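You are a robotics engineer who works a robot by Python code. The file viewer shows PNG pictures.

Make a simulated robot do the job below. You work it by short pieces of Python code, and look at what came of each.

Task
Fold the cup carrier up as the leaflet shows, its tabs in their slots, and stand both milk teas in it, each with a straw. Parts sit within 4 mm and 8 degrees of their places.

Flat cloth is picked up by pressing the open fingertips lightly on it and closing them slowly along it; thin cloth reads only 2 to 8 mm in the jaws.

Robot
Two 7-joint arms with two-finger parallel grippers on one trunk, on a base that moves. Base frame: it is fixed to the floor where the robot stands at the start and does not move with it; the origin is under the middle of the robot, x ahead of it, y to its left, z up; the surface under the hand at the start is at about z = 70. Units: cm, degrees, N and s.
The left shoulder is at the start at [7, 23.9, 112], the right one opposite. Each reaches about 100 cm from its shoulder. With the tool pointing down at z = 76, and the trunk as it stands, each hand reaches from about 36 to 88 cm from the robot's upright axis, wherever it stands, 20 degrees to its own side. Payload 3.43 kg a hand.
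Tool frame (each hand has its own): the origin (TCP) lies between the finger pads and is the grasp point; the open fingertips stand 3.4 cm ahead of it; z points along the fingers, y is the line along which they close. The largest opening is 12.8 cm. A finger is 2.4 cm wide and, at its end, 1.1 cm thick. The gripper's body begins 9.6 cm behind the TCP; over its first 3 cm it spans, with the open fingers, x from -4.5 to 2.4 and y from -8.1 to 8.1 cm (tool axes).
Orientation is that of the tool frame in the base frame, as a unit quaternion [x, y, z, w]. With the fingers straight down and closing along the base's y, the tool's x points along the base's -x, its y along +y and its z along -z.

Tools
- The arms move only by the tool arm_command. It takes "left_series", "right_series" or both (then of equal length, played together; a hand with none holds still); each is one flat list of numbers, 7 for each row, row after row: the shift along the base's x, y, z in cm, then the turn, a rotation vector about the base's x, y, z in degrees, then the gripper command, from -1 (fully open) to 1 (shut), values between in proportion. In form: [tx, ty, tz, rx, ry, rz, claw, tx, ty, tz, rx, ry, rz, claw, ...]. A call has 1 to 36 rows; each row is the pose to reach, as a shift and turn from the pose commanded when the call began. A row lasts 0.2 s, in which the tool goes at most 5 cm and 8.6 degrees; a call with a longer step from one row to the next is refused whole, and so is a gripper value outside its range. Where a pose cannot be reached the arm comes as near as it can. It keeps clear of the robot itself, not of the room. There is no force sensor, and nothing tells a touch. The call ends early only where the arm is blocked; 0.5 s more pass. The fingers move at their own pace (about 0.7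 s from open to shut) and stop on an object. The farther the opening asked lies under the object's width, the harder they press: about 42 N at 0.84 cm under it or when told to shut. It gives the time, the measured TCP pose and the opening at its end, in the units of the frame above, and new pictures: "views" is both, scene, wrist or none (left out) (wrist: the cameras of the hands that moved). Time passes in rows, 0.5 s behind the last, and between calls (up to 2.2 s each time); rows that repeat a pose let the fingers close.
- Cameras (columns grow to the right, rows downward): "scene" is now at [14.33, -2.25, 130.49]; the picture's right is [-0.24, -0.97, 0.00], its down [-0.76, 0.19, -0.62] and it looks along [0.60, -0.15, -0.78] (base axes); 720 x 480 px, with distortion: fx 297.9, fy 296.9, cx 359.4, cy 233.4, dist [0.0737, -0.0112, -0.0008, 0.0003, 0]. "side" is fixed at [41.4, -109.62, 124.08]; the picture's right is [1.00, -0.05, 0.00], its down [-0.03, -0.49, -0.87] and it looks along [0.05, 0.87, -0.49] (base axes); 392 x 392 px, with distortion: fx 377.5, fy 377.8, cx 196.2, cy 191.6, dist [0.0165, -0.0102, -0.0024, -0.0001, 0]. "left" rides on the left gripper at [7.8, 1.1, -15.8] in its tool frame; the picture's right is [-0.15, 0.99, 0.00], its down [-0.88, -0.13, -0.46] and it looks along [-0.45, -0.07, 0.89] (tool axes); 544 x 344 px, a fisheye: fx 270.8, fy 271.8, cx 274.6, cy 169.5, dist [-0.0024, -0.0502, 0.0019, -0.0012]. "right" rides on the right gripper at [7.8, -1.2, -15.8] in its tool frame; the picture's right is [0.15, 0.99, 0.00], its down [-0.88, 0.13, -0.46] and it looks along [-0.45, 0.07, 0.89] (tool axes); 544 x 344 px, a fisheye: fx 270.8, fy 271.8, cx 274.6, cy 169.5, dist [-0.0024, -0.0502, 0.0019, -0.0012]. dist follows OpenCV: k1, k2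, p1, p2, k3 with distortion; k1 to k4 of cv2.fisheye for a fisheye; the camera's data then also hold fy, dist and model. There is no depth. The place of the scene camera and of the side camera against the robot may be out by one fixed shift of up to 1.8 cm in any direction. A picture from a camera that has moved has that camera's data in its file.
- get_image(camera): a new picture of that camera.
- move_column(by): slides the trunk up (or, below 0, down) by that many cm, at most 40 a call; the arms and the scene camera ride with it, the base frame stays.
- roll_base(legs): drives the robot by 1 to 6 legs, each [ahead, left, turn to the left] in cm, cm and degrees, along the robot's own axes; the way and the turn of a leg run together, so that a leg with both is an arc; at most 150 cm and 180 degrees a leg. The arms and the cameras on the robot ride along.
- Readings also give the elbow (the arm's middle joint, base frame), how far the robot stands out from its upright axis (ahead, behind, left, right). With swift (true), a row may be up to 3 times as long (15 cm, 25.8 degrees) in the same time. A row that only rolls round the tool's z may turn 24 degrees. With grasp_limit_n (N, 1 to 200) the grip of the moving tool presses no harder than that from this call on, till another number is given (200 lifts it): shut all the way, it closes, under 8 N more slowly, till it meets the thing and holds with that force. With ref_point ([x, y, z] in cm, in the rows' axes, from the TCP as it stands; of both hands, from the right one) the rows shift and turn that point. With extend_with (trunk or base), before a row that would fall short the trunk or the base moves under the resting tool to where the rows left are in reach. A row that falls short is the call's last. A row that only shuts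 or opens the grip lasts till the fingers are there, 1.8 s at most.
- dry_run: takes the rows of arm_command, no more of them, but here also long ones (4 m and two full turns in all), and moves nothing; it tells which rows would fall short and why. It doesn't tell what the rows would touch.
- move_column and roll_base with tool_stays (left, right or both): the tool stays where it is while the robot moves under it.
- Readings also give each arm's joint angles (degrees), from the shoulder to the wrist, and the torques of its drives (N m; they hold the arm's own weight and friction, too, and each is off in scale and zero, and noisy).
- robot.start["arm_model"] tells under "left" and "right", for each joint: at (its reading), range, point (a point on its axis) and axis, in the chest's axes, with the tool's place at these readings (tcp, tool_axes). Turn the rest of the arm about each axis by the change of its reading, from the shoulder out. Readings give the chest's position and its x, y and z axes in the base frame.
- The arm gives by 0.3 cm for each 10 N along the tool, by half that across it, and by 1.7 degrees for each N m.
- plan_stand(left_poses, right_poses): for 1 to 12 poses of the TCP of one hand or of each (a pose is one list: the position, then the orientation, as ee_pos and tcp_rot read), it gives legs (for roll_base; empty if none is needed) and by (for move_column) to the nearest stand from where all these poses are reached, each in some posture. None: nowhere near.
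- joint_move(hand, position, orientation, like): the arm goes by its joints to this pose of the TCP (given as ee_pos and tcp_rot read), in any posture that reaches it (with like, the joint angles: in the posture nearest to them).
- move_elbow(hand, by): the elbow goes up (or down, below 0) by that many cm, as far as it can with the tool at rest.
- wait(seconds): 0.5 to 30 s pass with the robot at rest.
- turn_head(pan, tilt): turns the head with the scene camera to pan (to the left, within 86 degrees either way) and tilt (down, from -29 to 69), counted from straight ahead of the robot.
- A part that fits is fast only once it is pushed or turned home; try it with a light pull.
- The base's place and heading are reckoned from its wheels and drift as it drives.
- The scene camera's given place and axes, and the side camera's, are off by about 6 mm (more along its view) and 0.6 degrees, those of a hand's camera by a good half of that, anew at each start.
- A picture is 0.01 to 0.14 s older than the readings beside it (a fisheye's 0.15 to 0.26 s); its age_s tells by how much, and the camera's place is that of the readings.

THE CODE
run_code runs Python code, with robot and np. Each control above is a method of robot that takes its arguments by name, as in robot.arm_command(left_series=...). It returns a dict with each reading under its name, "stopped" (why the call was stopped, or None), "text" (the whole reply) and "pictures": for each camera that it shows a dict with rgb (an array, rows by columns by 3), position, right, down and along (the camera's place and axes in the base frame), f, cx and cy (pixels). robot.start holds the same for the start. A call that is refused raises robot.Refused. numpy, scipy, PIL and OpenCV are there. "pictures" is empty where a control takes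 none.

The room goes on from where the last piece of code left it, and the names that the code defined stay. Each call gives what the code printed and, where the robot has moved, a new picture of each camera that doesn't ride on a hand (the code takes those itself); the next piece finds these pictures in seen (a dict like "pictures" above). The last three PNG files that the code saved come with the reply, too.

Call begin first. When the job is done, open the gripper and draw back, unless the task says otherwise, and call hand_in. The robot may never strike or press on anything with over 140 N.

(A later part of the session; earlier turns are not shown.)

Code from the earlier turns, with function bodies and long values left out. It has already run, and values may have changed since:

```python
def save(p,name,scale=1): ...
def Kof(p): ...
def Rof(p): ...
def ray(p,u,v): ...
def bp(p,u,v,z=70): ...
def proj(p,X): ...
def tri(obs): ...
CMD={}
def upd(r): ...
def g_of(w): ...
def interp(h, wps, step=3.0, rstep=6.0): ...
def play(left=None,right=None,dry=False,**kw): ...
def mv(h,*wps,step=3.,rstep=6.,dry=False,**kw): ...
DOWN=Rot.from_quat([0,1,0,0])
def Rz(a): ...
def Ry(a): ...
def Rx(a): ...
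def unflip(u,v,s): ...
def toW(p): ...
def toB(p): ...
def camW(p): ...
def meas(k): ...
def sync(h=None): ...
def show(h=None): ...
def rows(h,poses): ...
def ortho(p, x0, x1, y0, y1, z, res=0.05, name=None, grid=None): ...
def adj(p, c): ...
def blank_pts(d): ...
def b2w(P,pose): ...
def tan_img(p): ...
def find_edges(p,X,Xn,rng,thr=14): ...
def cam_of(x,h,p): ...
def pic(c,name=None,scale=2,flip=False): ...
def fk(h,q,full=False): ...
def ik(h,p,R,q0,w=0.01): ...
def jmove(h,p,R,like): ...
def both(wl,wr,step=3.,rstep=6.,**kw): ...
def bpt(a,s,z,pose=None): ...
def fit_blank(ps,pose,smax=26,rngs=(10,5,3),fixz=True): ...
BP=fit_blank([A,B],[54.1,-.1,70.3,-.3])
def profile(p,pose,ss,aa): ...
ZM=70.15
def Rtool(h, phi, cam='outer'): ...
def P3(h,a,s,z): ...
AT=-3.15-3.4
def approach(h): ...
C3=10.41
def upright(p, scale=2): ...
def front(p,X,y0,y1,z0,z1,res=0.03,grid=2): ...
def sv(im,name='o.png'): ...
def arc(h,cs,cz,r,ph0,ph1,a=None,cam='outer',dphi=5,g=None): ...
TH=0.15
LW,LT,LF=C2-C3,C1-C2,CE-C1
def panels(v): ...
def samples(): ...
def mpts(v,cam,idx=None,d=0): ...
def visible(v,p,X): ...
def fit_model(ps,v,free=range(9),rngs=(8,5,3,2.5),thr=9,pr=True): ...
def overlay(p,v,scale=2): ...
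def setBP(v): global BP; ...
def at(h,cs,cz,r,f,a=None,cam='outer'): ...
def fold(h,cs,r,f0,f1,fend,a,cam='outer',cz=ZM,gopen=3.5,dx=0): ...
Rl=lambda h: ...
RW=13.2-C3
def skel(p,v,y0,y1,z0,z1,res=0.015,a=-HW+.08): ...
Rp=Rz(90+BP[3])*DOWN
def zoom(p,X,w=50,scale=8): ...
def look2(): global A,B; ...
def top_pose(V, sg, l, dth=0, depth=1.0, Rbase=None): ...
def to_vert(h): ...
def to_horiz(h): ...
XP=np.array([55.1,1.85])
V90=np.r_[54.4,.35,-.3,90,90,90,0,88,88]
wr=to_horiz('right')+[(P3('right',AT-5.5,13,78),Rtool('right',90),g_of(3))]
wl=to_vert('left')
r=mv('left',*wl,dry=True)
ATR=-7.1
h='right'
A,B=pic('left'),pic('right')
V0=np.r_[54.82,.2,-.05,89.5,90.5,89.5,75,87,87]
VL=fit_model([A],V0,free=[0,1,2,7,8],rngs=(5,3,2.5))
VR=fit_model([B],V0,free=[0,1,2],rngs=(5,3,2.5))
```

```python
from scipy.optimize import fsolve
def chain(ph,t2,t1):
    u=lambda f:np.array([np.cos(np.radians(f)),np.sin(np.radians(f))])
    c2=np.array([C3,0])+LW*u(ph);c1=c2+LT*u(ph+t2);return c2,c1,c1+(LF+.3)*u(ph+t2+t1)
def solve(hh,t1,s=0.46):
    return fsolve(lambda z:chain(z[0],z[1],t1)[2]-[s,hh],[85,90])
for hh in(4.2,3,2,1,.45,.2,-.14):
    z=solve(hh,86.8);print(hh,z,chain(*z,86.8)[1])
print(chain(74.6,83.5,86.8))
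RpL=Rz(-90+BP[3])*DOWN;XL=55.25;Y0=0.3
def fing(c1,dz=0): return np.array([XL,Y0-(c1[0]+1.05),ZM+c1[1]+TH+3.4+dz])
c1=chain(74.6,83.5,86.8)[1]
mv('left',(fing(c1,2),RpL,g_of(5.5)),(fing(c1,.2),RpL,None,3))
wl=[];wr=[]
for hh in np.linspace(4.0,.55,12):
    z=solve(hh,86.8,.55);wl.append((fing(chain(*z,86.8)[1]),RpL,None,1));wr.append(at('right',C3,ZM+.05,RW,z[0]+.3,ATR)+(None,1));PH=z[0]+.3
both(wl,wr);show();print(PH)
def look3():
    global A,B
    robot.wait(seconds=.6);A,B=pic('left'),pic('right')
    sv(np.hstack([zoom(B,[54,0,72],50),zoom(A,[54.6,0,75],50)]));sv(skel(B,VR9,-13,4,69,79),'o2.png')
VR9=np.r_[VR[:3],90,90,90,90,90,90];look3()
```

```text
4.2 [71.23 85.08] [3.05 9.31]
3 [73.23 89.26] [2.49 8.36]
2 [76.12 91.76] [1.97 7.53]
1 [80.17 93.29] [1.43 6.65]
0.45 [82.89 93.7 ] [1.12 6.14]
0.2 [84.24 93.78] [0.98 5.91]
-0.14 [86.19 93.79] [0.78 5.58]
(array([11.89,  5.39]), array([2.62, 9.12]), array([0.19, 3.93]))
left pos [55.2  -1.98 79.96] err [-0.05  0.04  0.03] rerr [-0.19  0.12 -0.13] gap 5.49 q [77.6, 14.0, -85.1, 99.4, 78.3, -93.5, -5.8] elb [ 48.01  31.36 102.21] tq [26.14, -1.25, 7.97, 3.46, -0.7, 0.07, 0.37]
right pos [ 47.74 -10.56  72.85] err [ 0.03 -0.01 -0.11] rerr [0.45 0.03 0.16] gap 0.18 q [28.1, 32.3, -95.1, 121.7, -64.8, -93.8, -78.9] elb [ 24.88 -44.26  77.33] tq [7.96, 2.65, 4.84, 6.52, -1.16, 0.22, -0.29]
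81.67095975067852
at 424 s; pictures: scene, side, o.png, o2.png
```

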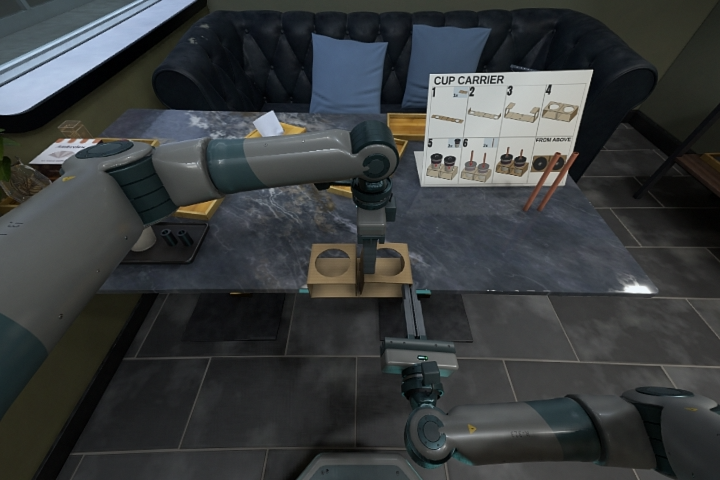

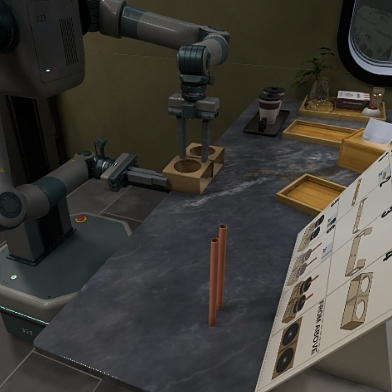

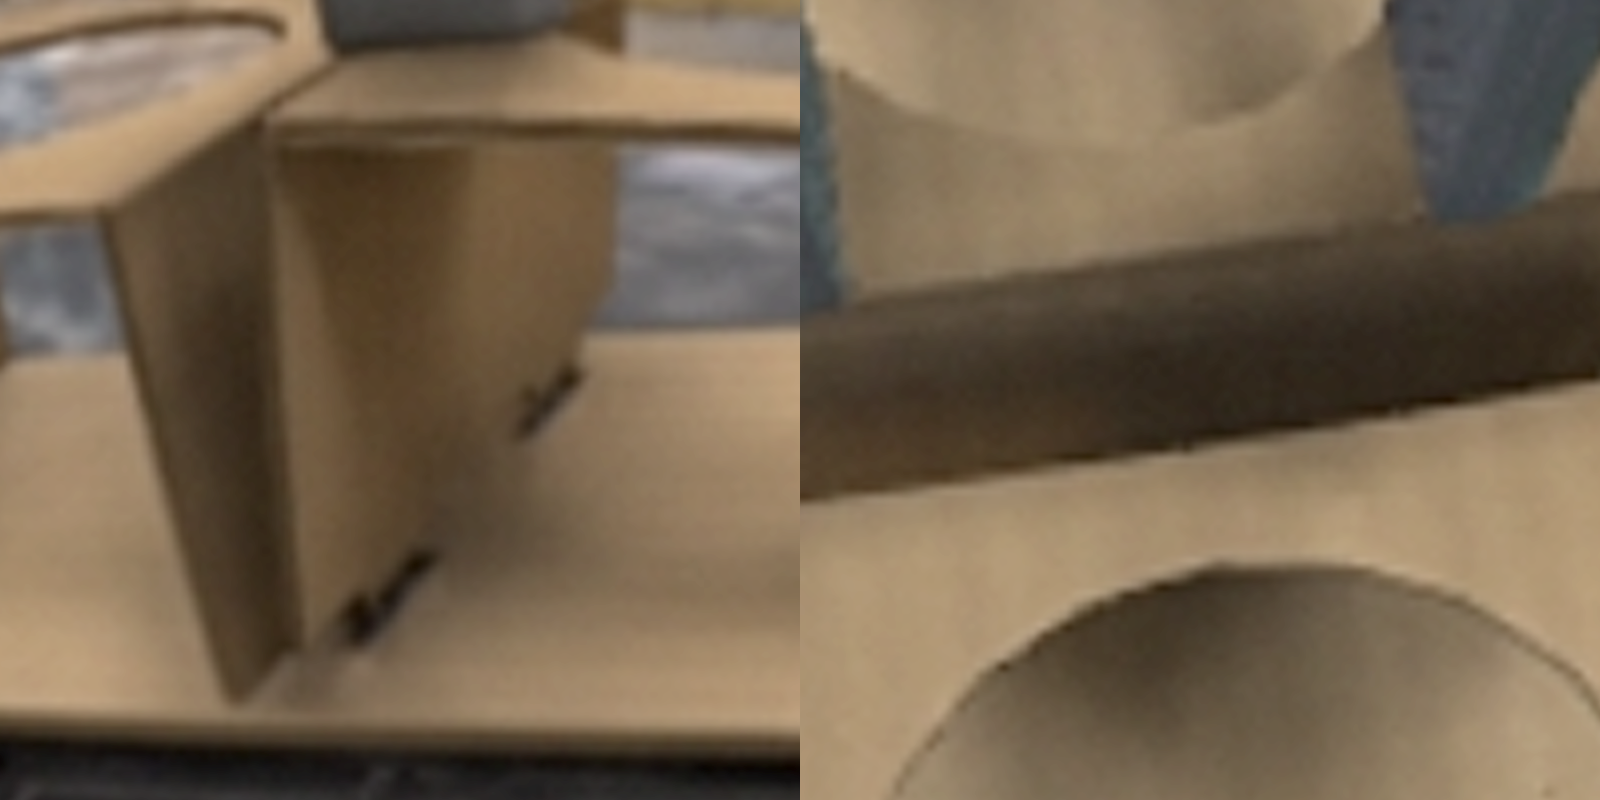

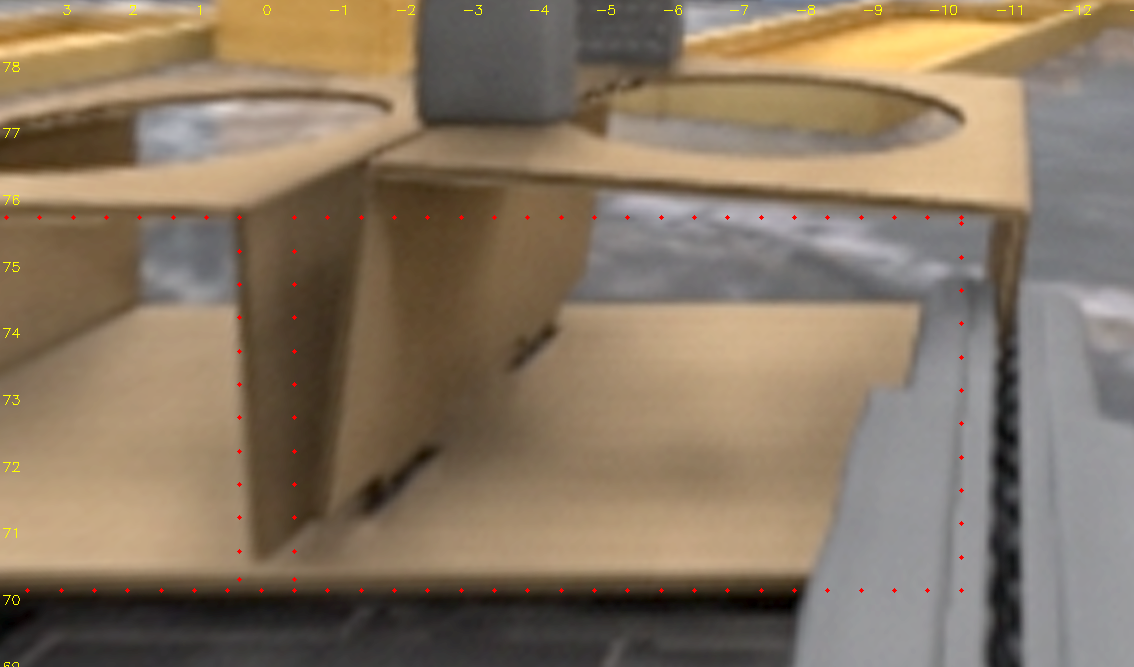

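```python
def lead(h0,h1,s,n=4):
    global PH
    wl=[];wr=[]
    for hh in np.linspace(h0,h1,n+1)[1:]:
        z=solve(hh,86.8,s);wl.append((fing(chain(*z,86.8)[1]),RpL,None,1));wr.append(at('right',C3,ZM+.05,RW,z[0]+.3,ATR)+(None,1));PH=z[0]+.3
    both(wl,wr);show();print(PH,CMD['left'][0])
lead(.55,.15,.5);look3()
```

```text
left pos [54.9  -1.64 79.52] err [-0.35  0.1  -0.04] rerr [-0.25  0.03 -0.13] gap 5.49 q [77.2, 14.5, -85.3, 99.7, 77.9, -93.3, -6.0] elb [ 48.11  31.29 102.03] tq [26.15, -0.98, 7.6, 3.3, -0.71, 0.09, 0.29]
right pos [ 47.79 -10.45  72.98] err [ 0.08 -0.02  0.  ] rerr [0.27 0.01 0.09] gap 0.18 q [28.3, 32.0, -95.4, 121.6, -64.6, -94.0, -81.7] elb [ 24.82 -44.15  77.49] tq [8.06, 2.81, 4.96, 5.68, -1.19, 0.09, -0.3]
84.38407163407241 [55.25 -1.74 79.56]
at 426 s; pictures: scene, side, o.png, o2.png
```

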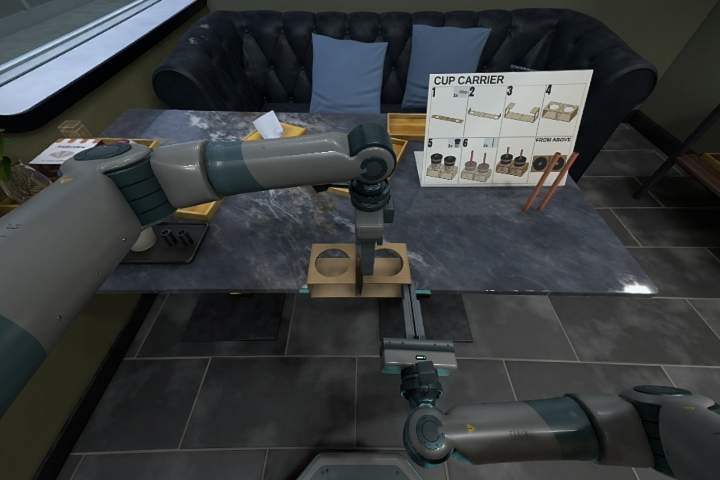

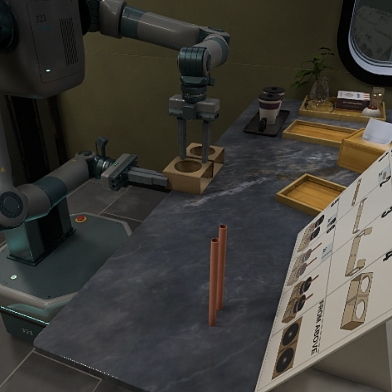

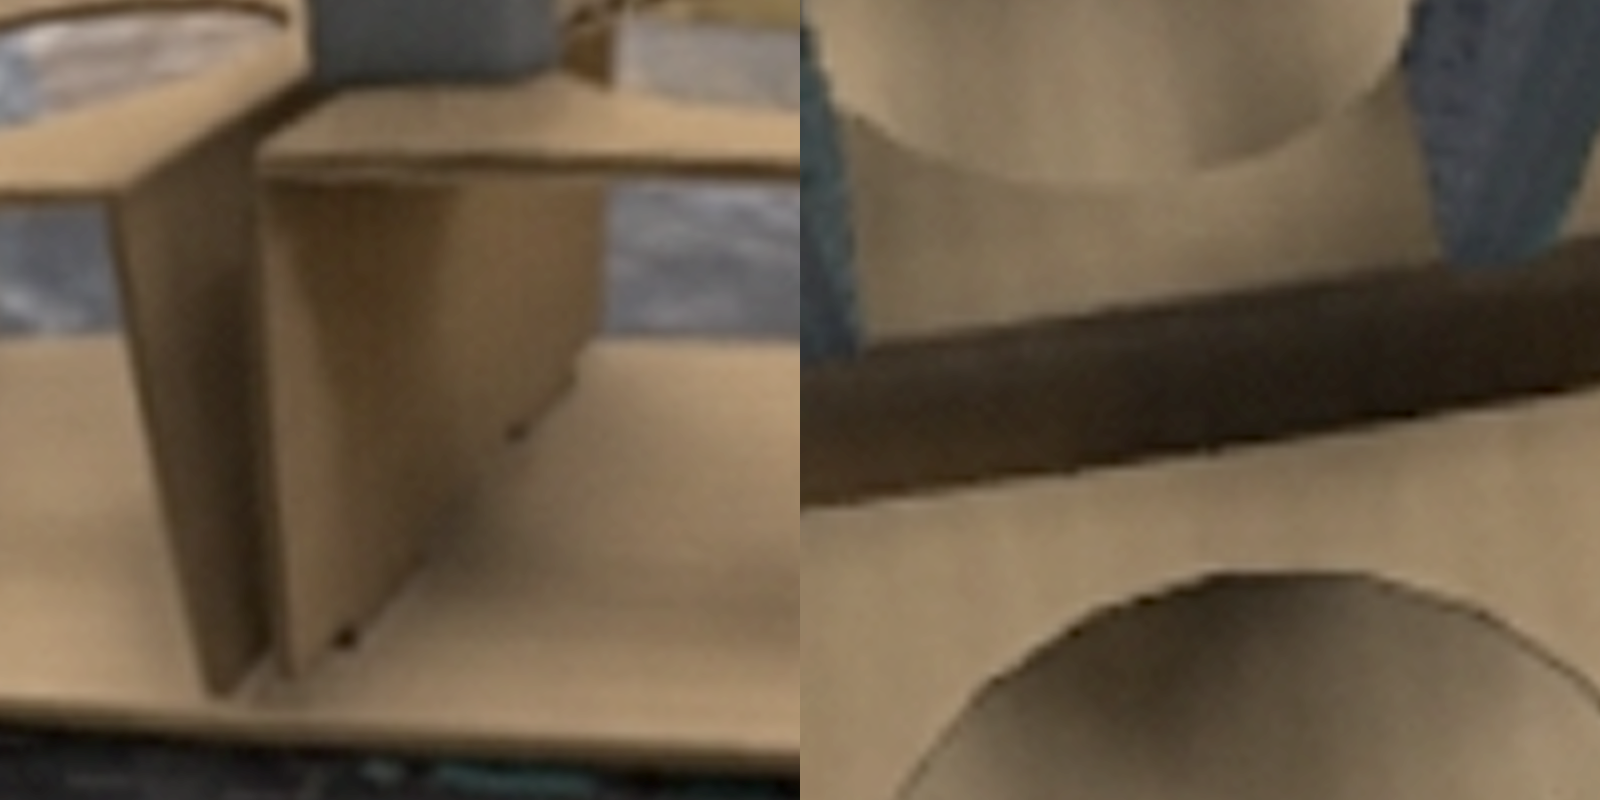

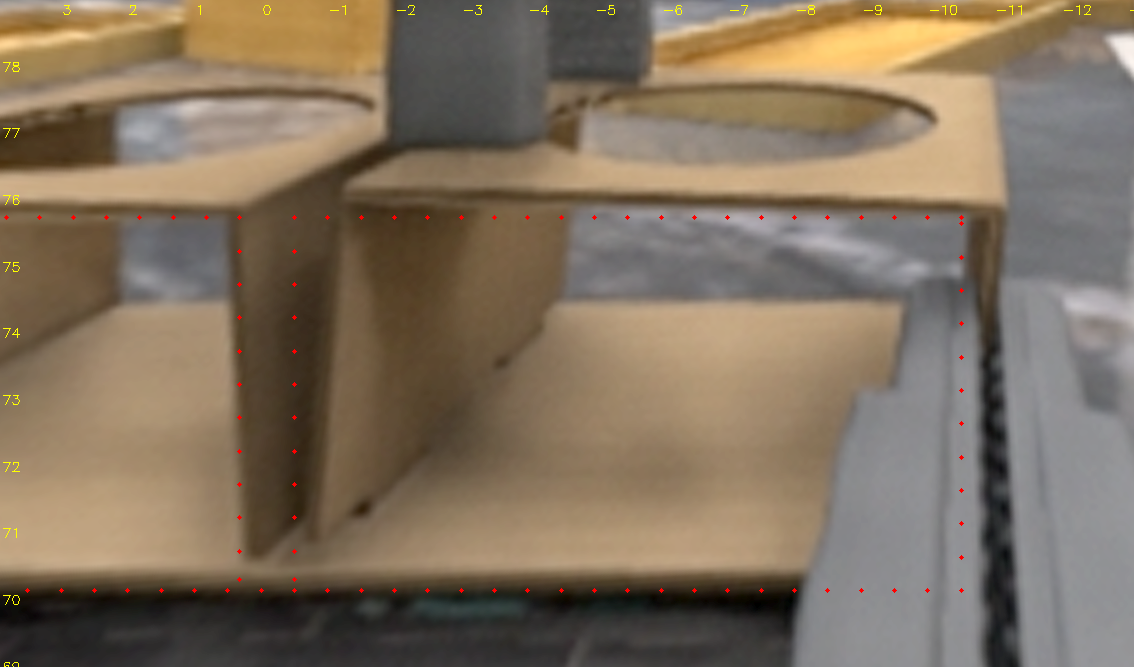

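```python
lead(.15,-.12,.42,3)
p0=CMD['left'][0].copy();f0=PH
both([([p0[0],p0[1]+(f-f0)*.0976,79.2],RpL,None,1) for f in np.linspace(f0,90.2,7)[1:]],[at('right',C3,ZM+.05,RW,f,ATR)+(None,1) for f in np.linspace(f0,90.2,7)[1:]]);PH=90.2
mv('left',(CMD['left'][0]-[0,0,.17],None,None,3));show();robot.wait(seconds=.5);look3()
```

```text
left pos [55.19 -1.55 79.37] err [-0.06 -0.04  0.07] rerr [-0.32 -0.07 -0.13] gap 5.49 q [77.1, 14.6, -85.4, 99.7, 77.7, -93.1, -6.2] elb [ 48.13  31.81 101.81] tq [25.75, -0.68, 7.32, 2.93, -0.77, -0.19, 0.32]
right pos [ 47.69 -10.3   72.99] err [-0.02  0.01  0.  ] rerr [ 0.28 -0.01  0.21] gap 0.18 q [28.5, 31.9, -95.6, 121.7, -64.5, -94.3, -84.1] elb [ 25.01 -43.81  77.35] tq [8.02, 4.09, 5.43, 6.27, -1.37, -0.29, -0.28]
86.79488475871165 [55.25 -1.5  79.3 ]
left pos [55.11 -1.15 79.27] err [-0.14  0.02  0.24] rerr [-0.41 -0.   -0.19] gap 5.49 q [76.9, 15.2, -85.3, 100.0, 77.6, -92.9, -6.4] elb [ 48.17  32.3  101.89] tq [24.11, -0.16, 6.21, 2.0, -0.64, -0.41, 0.35]
right pos [ 47.7  -10.18  72.98] err [-0.01 -0.03 -0.01] rerr [ 1.38 -0.08  0.22] gap 0.25 q [28.6, 31.6, -95.9, 121.4, -64.6, -94.6, -86.5] elb [ 25.15 -43.65  77.25] tq [7.08, 3.11, 4.5, 5.46, -0.89, 0.07, -0.81]
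at 430 s; pictures: scene, side, o.png, o2.png
```

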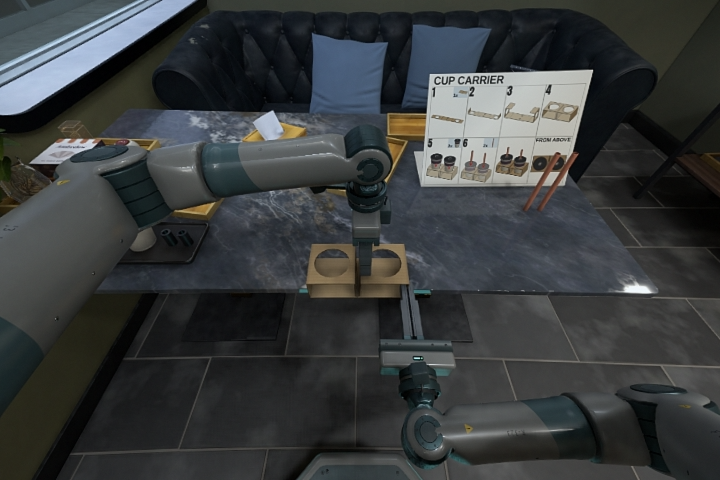

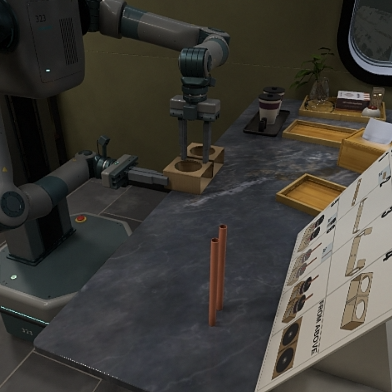

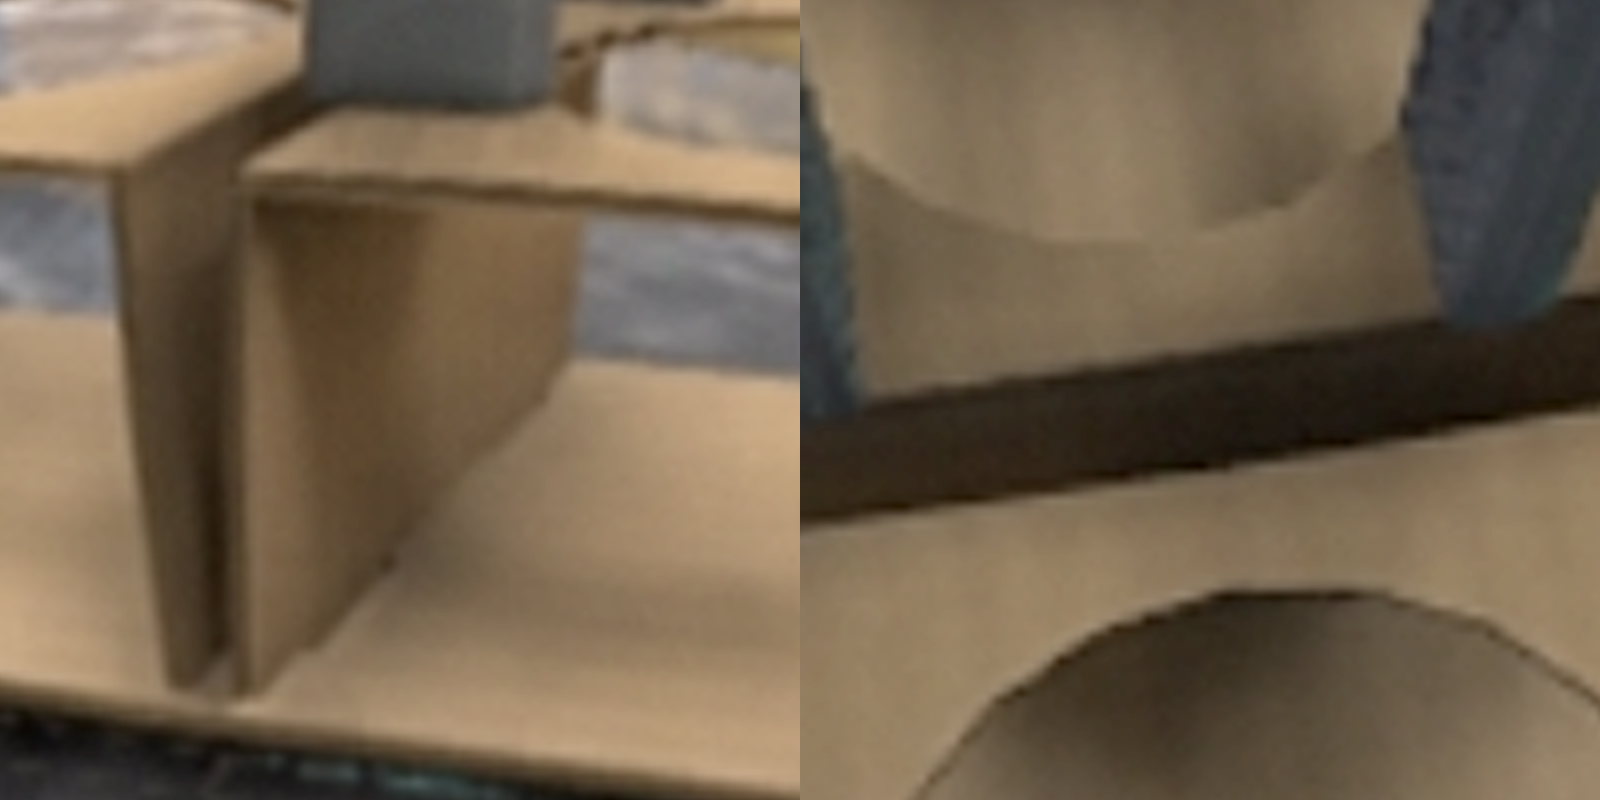

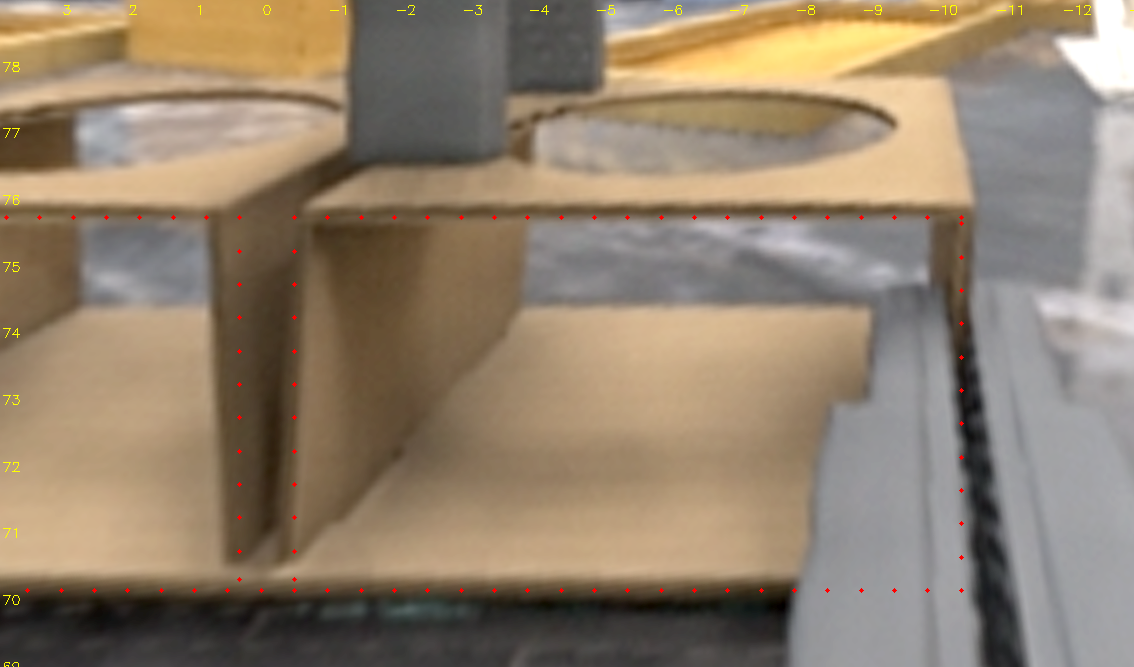

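```python
mv('right',*arc('right',C3-.15,ZM+.05,RW,90.2,87.5,ATR,dphi=1));show('right')
mv('left',(CMD['left'][0]+[0,0,.6],None,None,4),(CMD['left'][0]+[0,0,2.5],None,None,3));show('right');robot.wait(seconds=1.5)
B=pic('right');ims=[skel(B,VR9,-13,12,69,79,.02)]
mv('right',*arc('right',C3-.15,ZM+.05,RW,87.5,84.5,ATR,dphi=1));show('right');robot.wait(seconds=.6)
B=pic('right');ims.append(skel(B,VR9,-13,12,69,79,.02));sv(np.vstack(ims))
```

```text
right pos [ 47.66 -10.06  73.07] err [-0.05  0.06  0.08] rerr [ 0.3   0.1  -0.13] gap 0.18 q [28.3, 31.5, -95.5, 121.5, -64.6, -94.4, -85.2] elb [ 24.97 -43.88  77.32] tq [8.36, 3.79, 6.14, 6.85, -2.08, -0.19, -0.25]
right pos [ 47.55 -10.13  73.05] err [-0.16  0.    0.06] rerr [ 0.23  0.   -0.03] gap 0.18 q [28.3, 31.6, -95.5, 121.7, -64.7, -94.5, -85.3] elb [ 24.9  -43.69  77.54] tq [7.6, 2.86, 5.11, 6.29, -1.25, 0.14, -0.23]
right pos [ 47.61 -10.28  73.24] err [-0.1  -0.01  0.26] rerr [-0.24  0.22 -0.13] gap 0.18 q [27.9, 31.8, -95.0, 121.9, -64.6, -94.0, -82.9] elb [ 24.68 -43.91  77.08] tq [7.66, 2.83, 5.76, 6.93, -1.68, 0.22, -0.12]
at 436 s; pictures: scene, side, o.png
```

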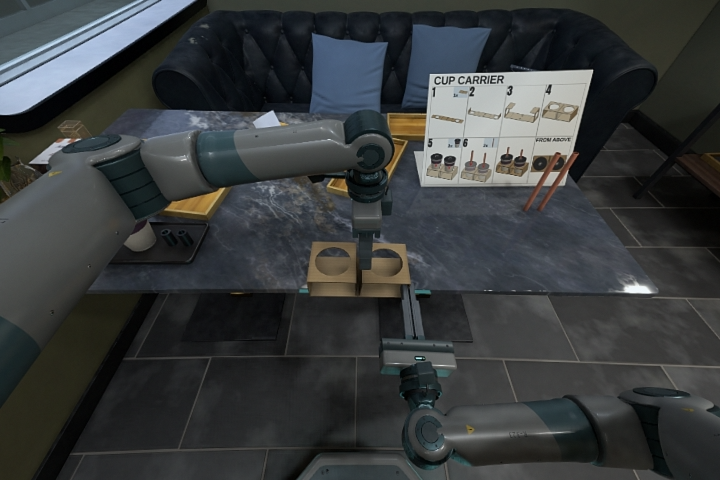

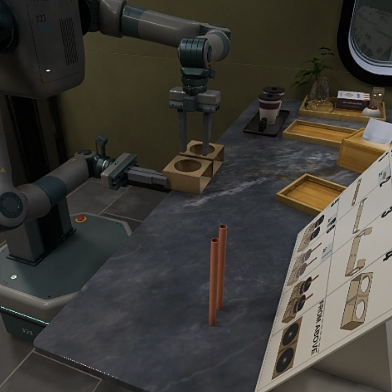

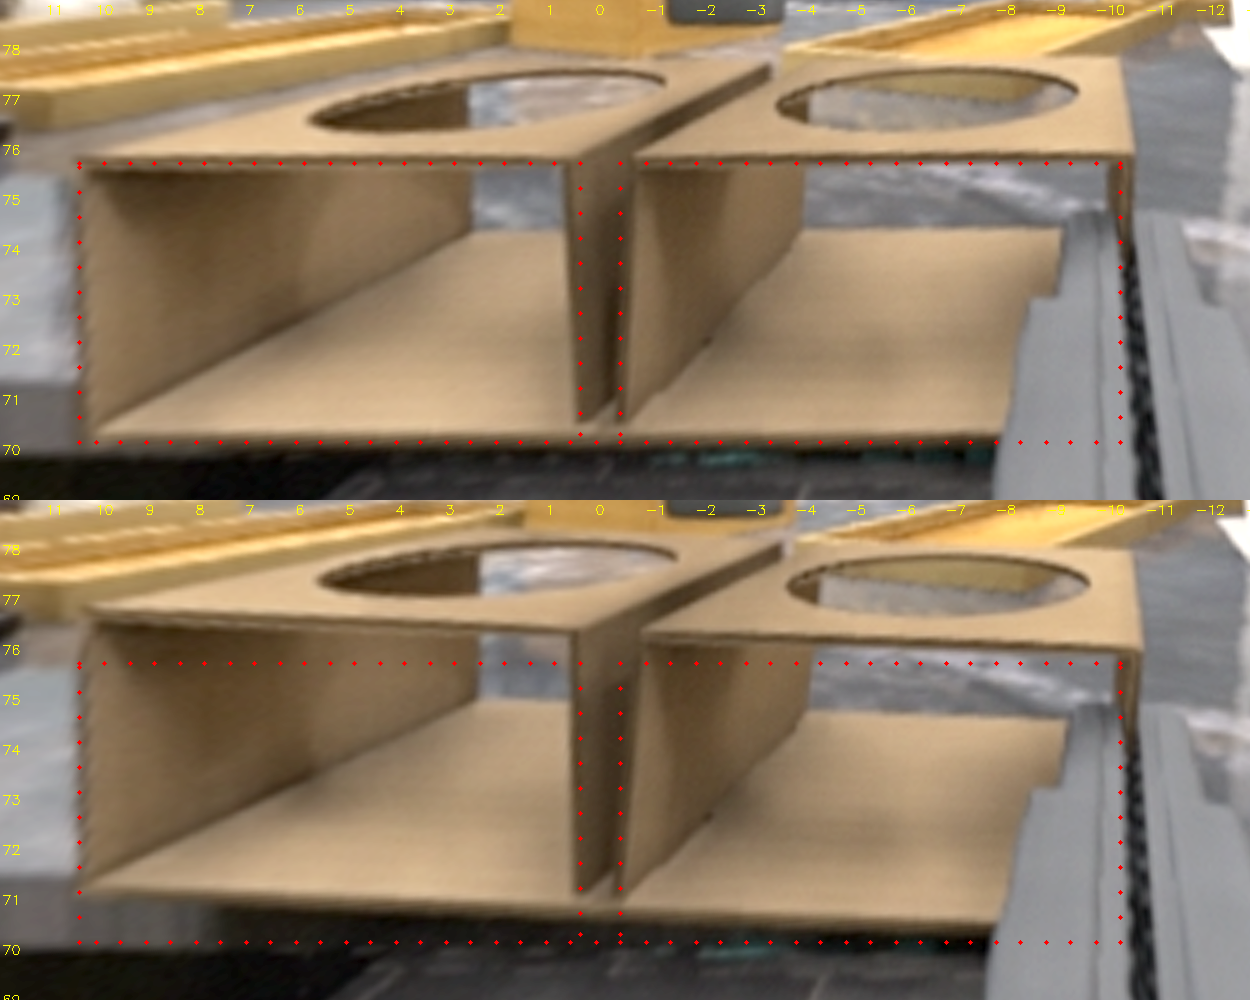

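```python
mv('left',([57,2,90],RpL))
p,R=at('right',C3-.15,ZM+.05,RW,87.0,ATR)
mv('right',(p+[0,0,.3],R,None,3),(p+[7,0,.3],R,None,8),(p+[7,0,0.02],R,None,3));show('right')
mv('right',(None,None,g_of(.8),3),(None,None,g_of(2.5),3),(p+[2,0,0.3],R,None,3))
setBP([61.8,.5,0])
mv('right',([46,-1,75],Rtool('right',90),-1));robot.wait(seconds=.6)
B=pic('right')
mv('left',([62,-7.5,84],RpL,-1));robot.wait(seconds=.6);A=pic('left')
V0=np.r_[61.8,.5,0.3,88.5,91.5,88.5,87,93,87]
VL=fit_model([A],V0,free=[0,1,2,3,6],rngs=(8,5,3,2.5));VR=fit_model([B],VL,free=[0,1,2],rngs=(5,3,2.5))
sv(skel(B,np.r_[VR[:3],[90]*6],-12,12,69,78,.0125));sv(ortho(A,54,70,-12,13,75.87,0.02,grid=1),'o2.png')
```

```text
right pos [ 54.78 -10.02  73.07] err [0.07 0.13 0.06] rerr [ 0.34 -0.11 -0.13] gap 0.18 q [33.3, 31.0, -91.5, 115.4, -57.8, -88.4, -81.4] elb [ 28.16 -43.48  78.95] tq [9.74, 3.26, 7.02, 6.21, -1.54, 0.02, -0.16]
model [61.75  0.41 -0.03 88.24 91.5  88.5  86.35 93.   87.  ] med 0.17 [ 4  0 20  0  0 60  0]
model [62.    0.33 -0.35 88.24 91.5  88.5  86.35 93.   87.  ] med 0.42 [80  1 47  0  5 49  0]
at 448 s; pictures: scene, side, o.png, o2.png
```

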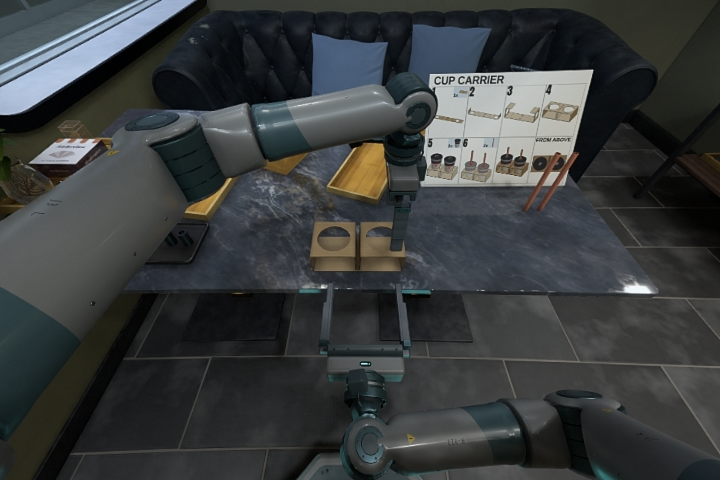

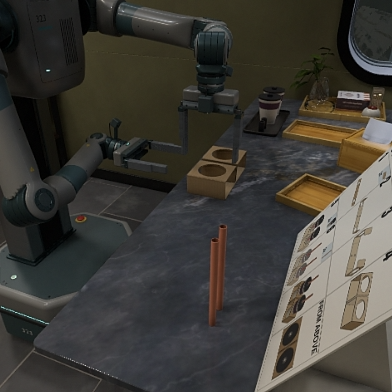

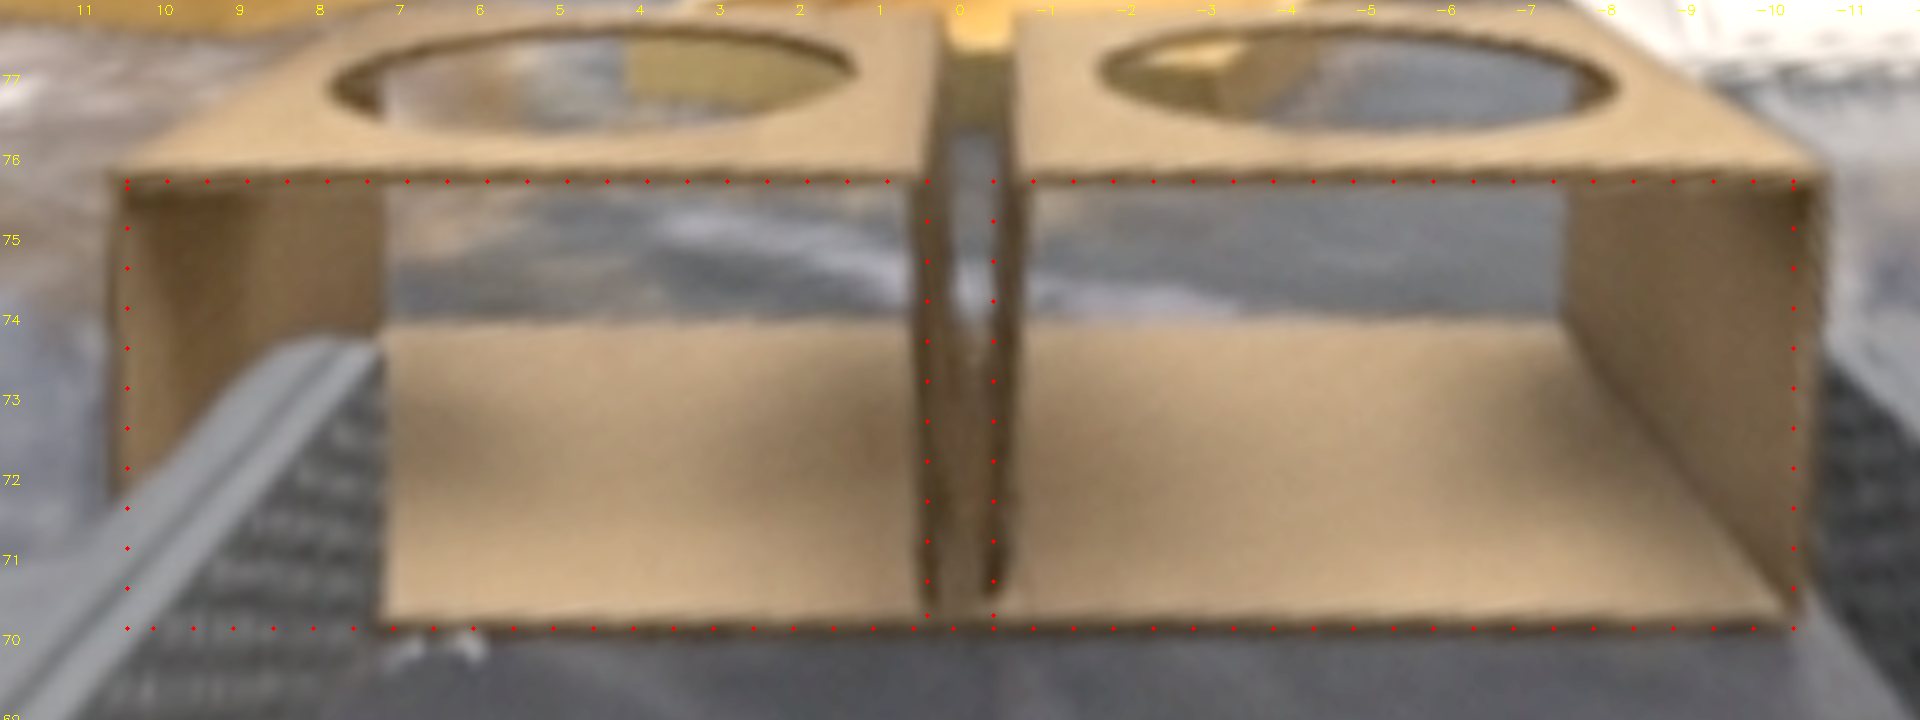

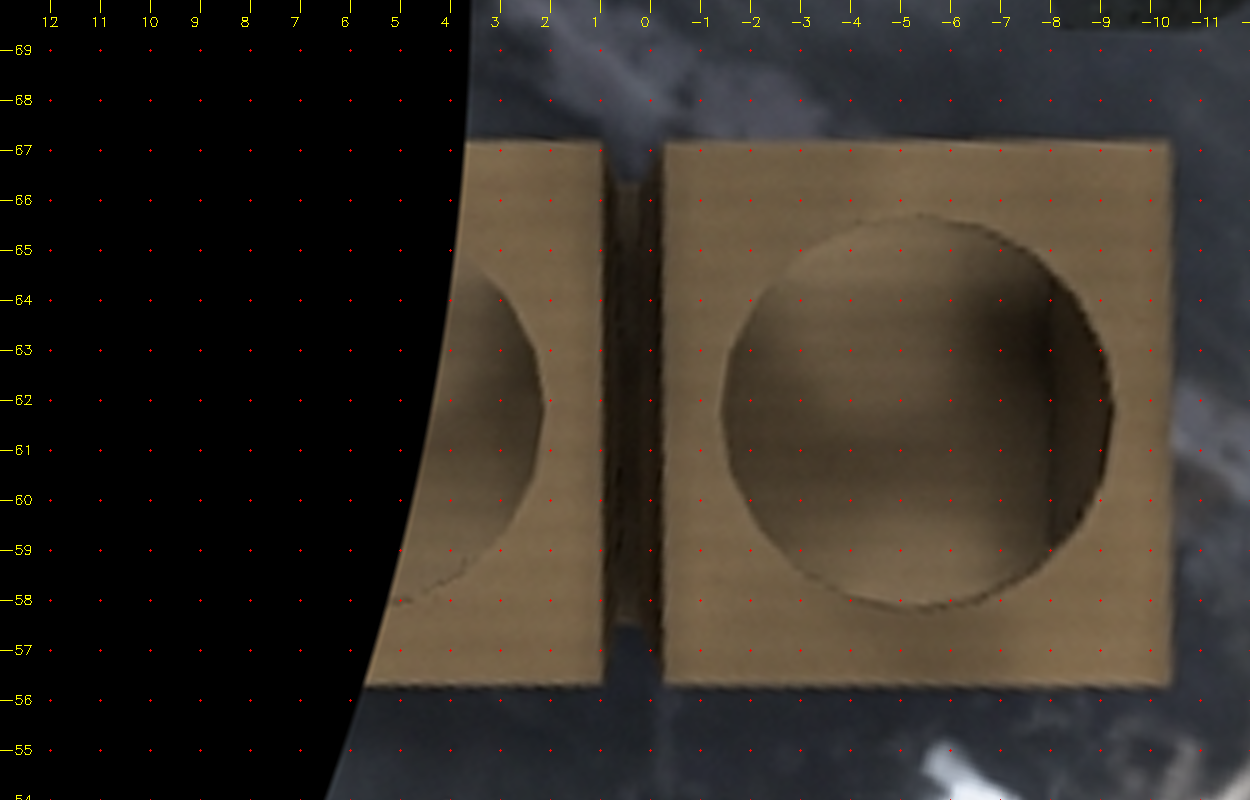

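```python
VC=VL.copy();AC=A
mv('right',([43,-20,77],Rtool('right',90)))
S3=pic('scene')
print(bp(S3,143,247,70.5),bp(S3,93,250,70.5))
mv('left',([62,5,92],RpL),([60,30,96],DOWN),([64,50,96],DOWN));robot.wait(seconds=.6);C1p=pic('left');show('left')
mv('left',([64,60,94],DOWN));robot.wait(seconds=.6);C2p=pic('left')
sv(np.vstack([np.array(upright(C1p)),np.array(upright(C2p))]))
```

```text
[63.85 54.31 70.5 ] [62.93 65.46 70.5 ]
left pos [64.15 50.28 95.97] err [ 0.15  0.28 -0.03] rerr [-0.22 -0.05 -0.01] gap 12.8 q [91.6, 58.7, -78.9, 79.9, 88.6, -102.2, 21.0] elb [ 31.68  58.76 112.67] tq [23.0, -1.66, 7.83, 1.91, -0.65, -0.06, 0.38]
at 459 s; pictures: scene, side, o.png
```

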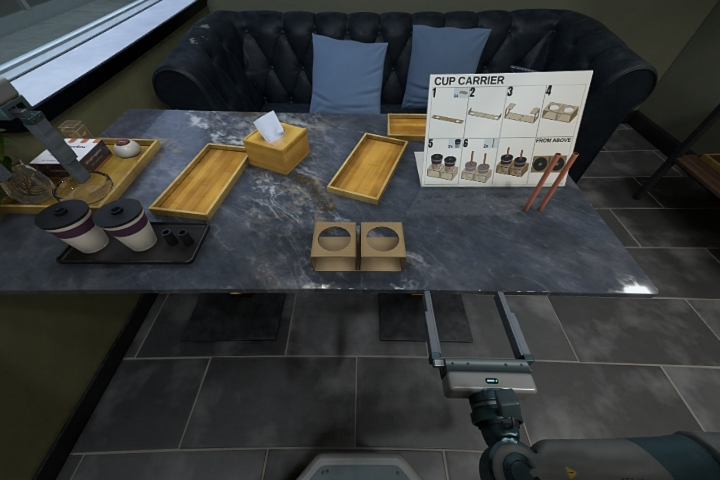

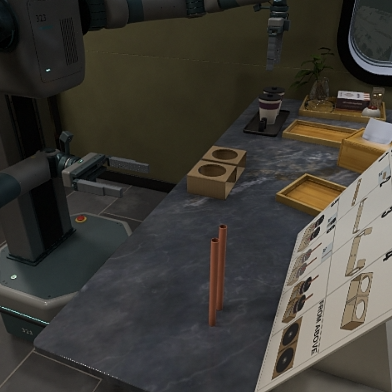

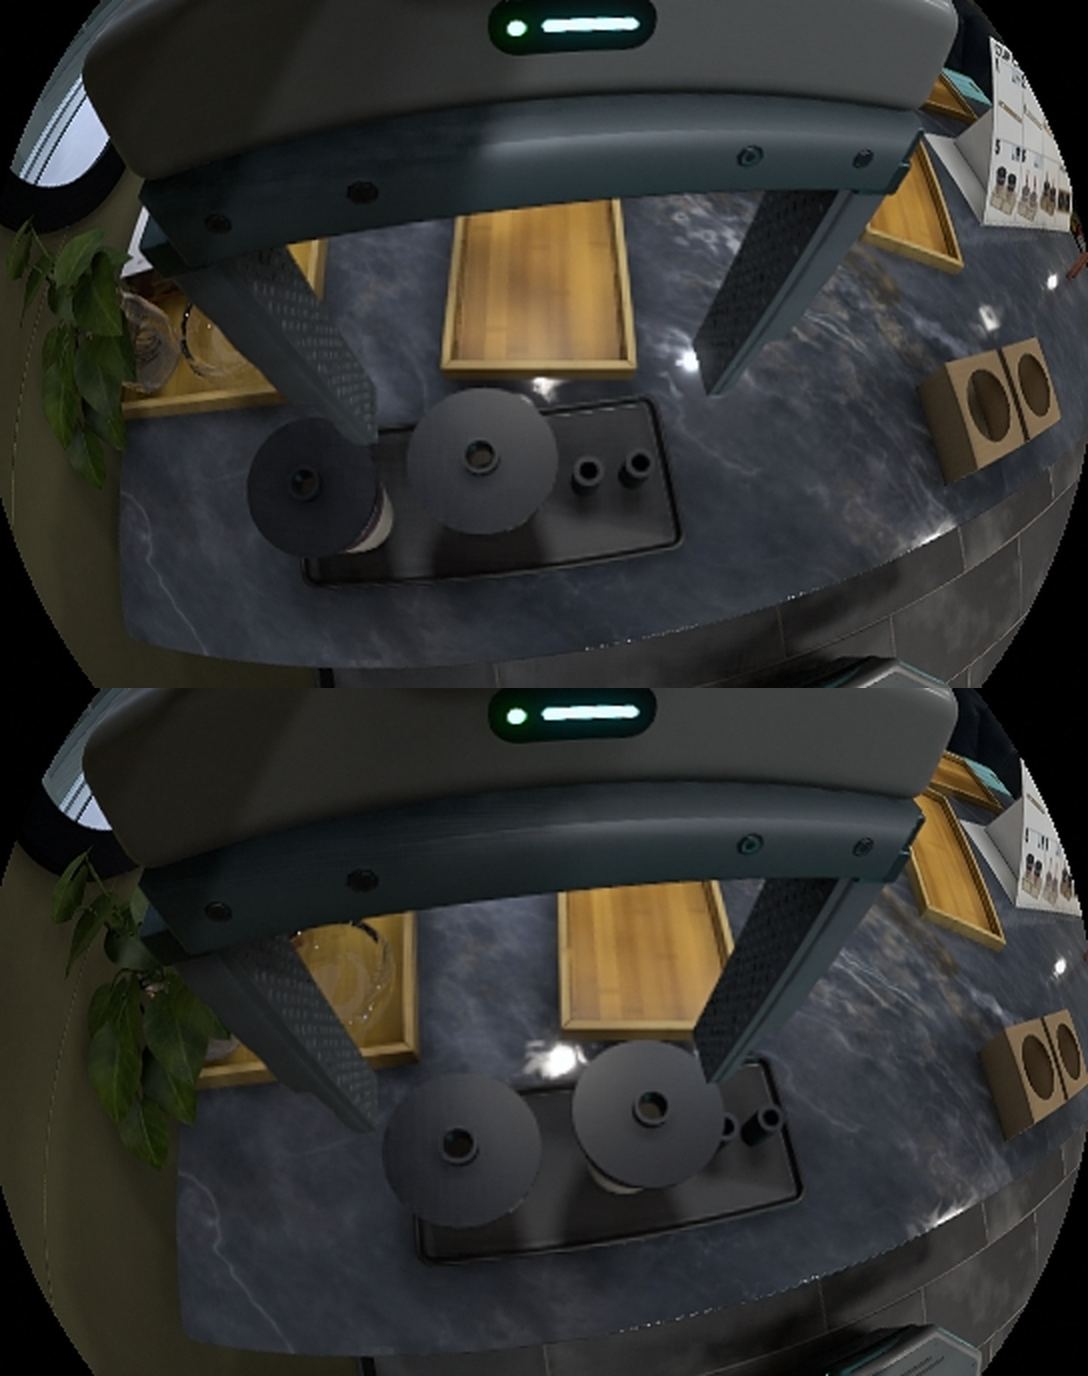

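```python
def unup(p,u,v,scale=2):
    up=Rof(p).T@np.array([0,0,1.]);k=int(round(np.degrees(np.arctan2(up[0],-up[1]))/90))%4
    H,W=p['rgb'].shape[:2];u=(u+.5)/scale-.5;v=(v+.5)/scale-.5
    return {0:(u,v),2:(W-1-u,H-1-v),1:(W-1-v,u),3:(v,H-1-u)}[k]
print(tri([(C1p,*unup(C1p,481,456)),(C2p,*unup(C2p,651,1106-688))]))
print(tri([(C1p,*unup(C1p,304,484)),(C2p,*unup(C2p,458,1143-688))]))
wps=[([58,54,96],Ry(-20)*DOWN),([54,52,88],Ry(-50)*DOWN),([52,54,86],Ry(-62)*DOWN)]
r=mv('left',*wps,dry=True)
if 'every row' in r['text']:
    mv('left',*wps);show('left');robot.wait(seconds=.6);C3p=pic('left');sv(upright(C3p,3))
```

```text
(array([65.29, 53.55, 81.29]), [0.12, 0.12])
(array([64.63, 64.6 , 81.57]), [0.13, 0.13])
every row is in reach
left pos [51.58 54.01 86.15] err [-0.42  0.01  0.15] rerr [-0.26 -0.04  0.02] gap 12.8 q [77.0, 100.1, -104.0, 127.2, 2.7, -27.3, 85.3] elb [  2.35  66.77 111.21] tq [6.22, 4.31, 7.43, 3.18, -1.28, 0.22, 0.34]
at 463 s; pictures: scene, side, o.png
```

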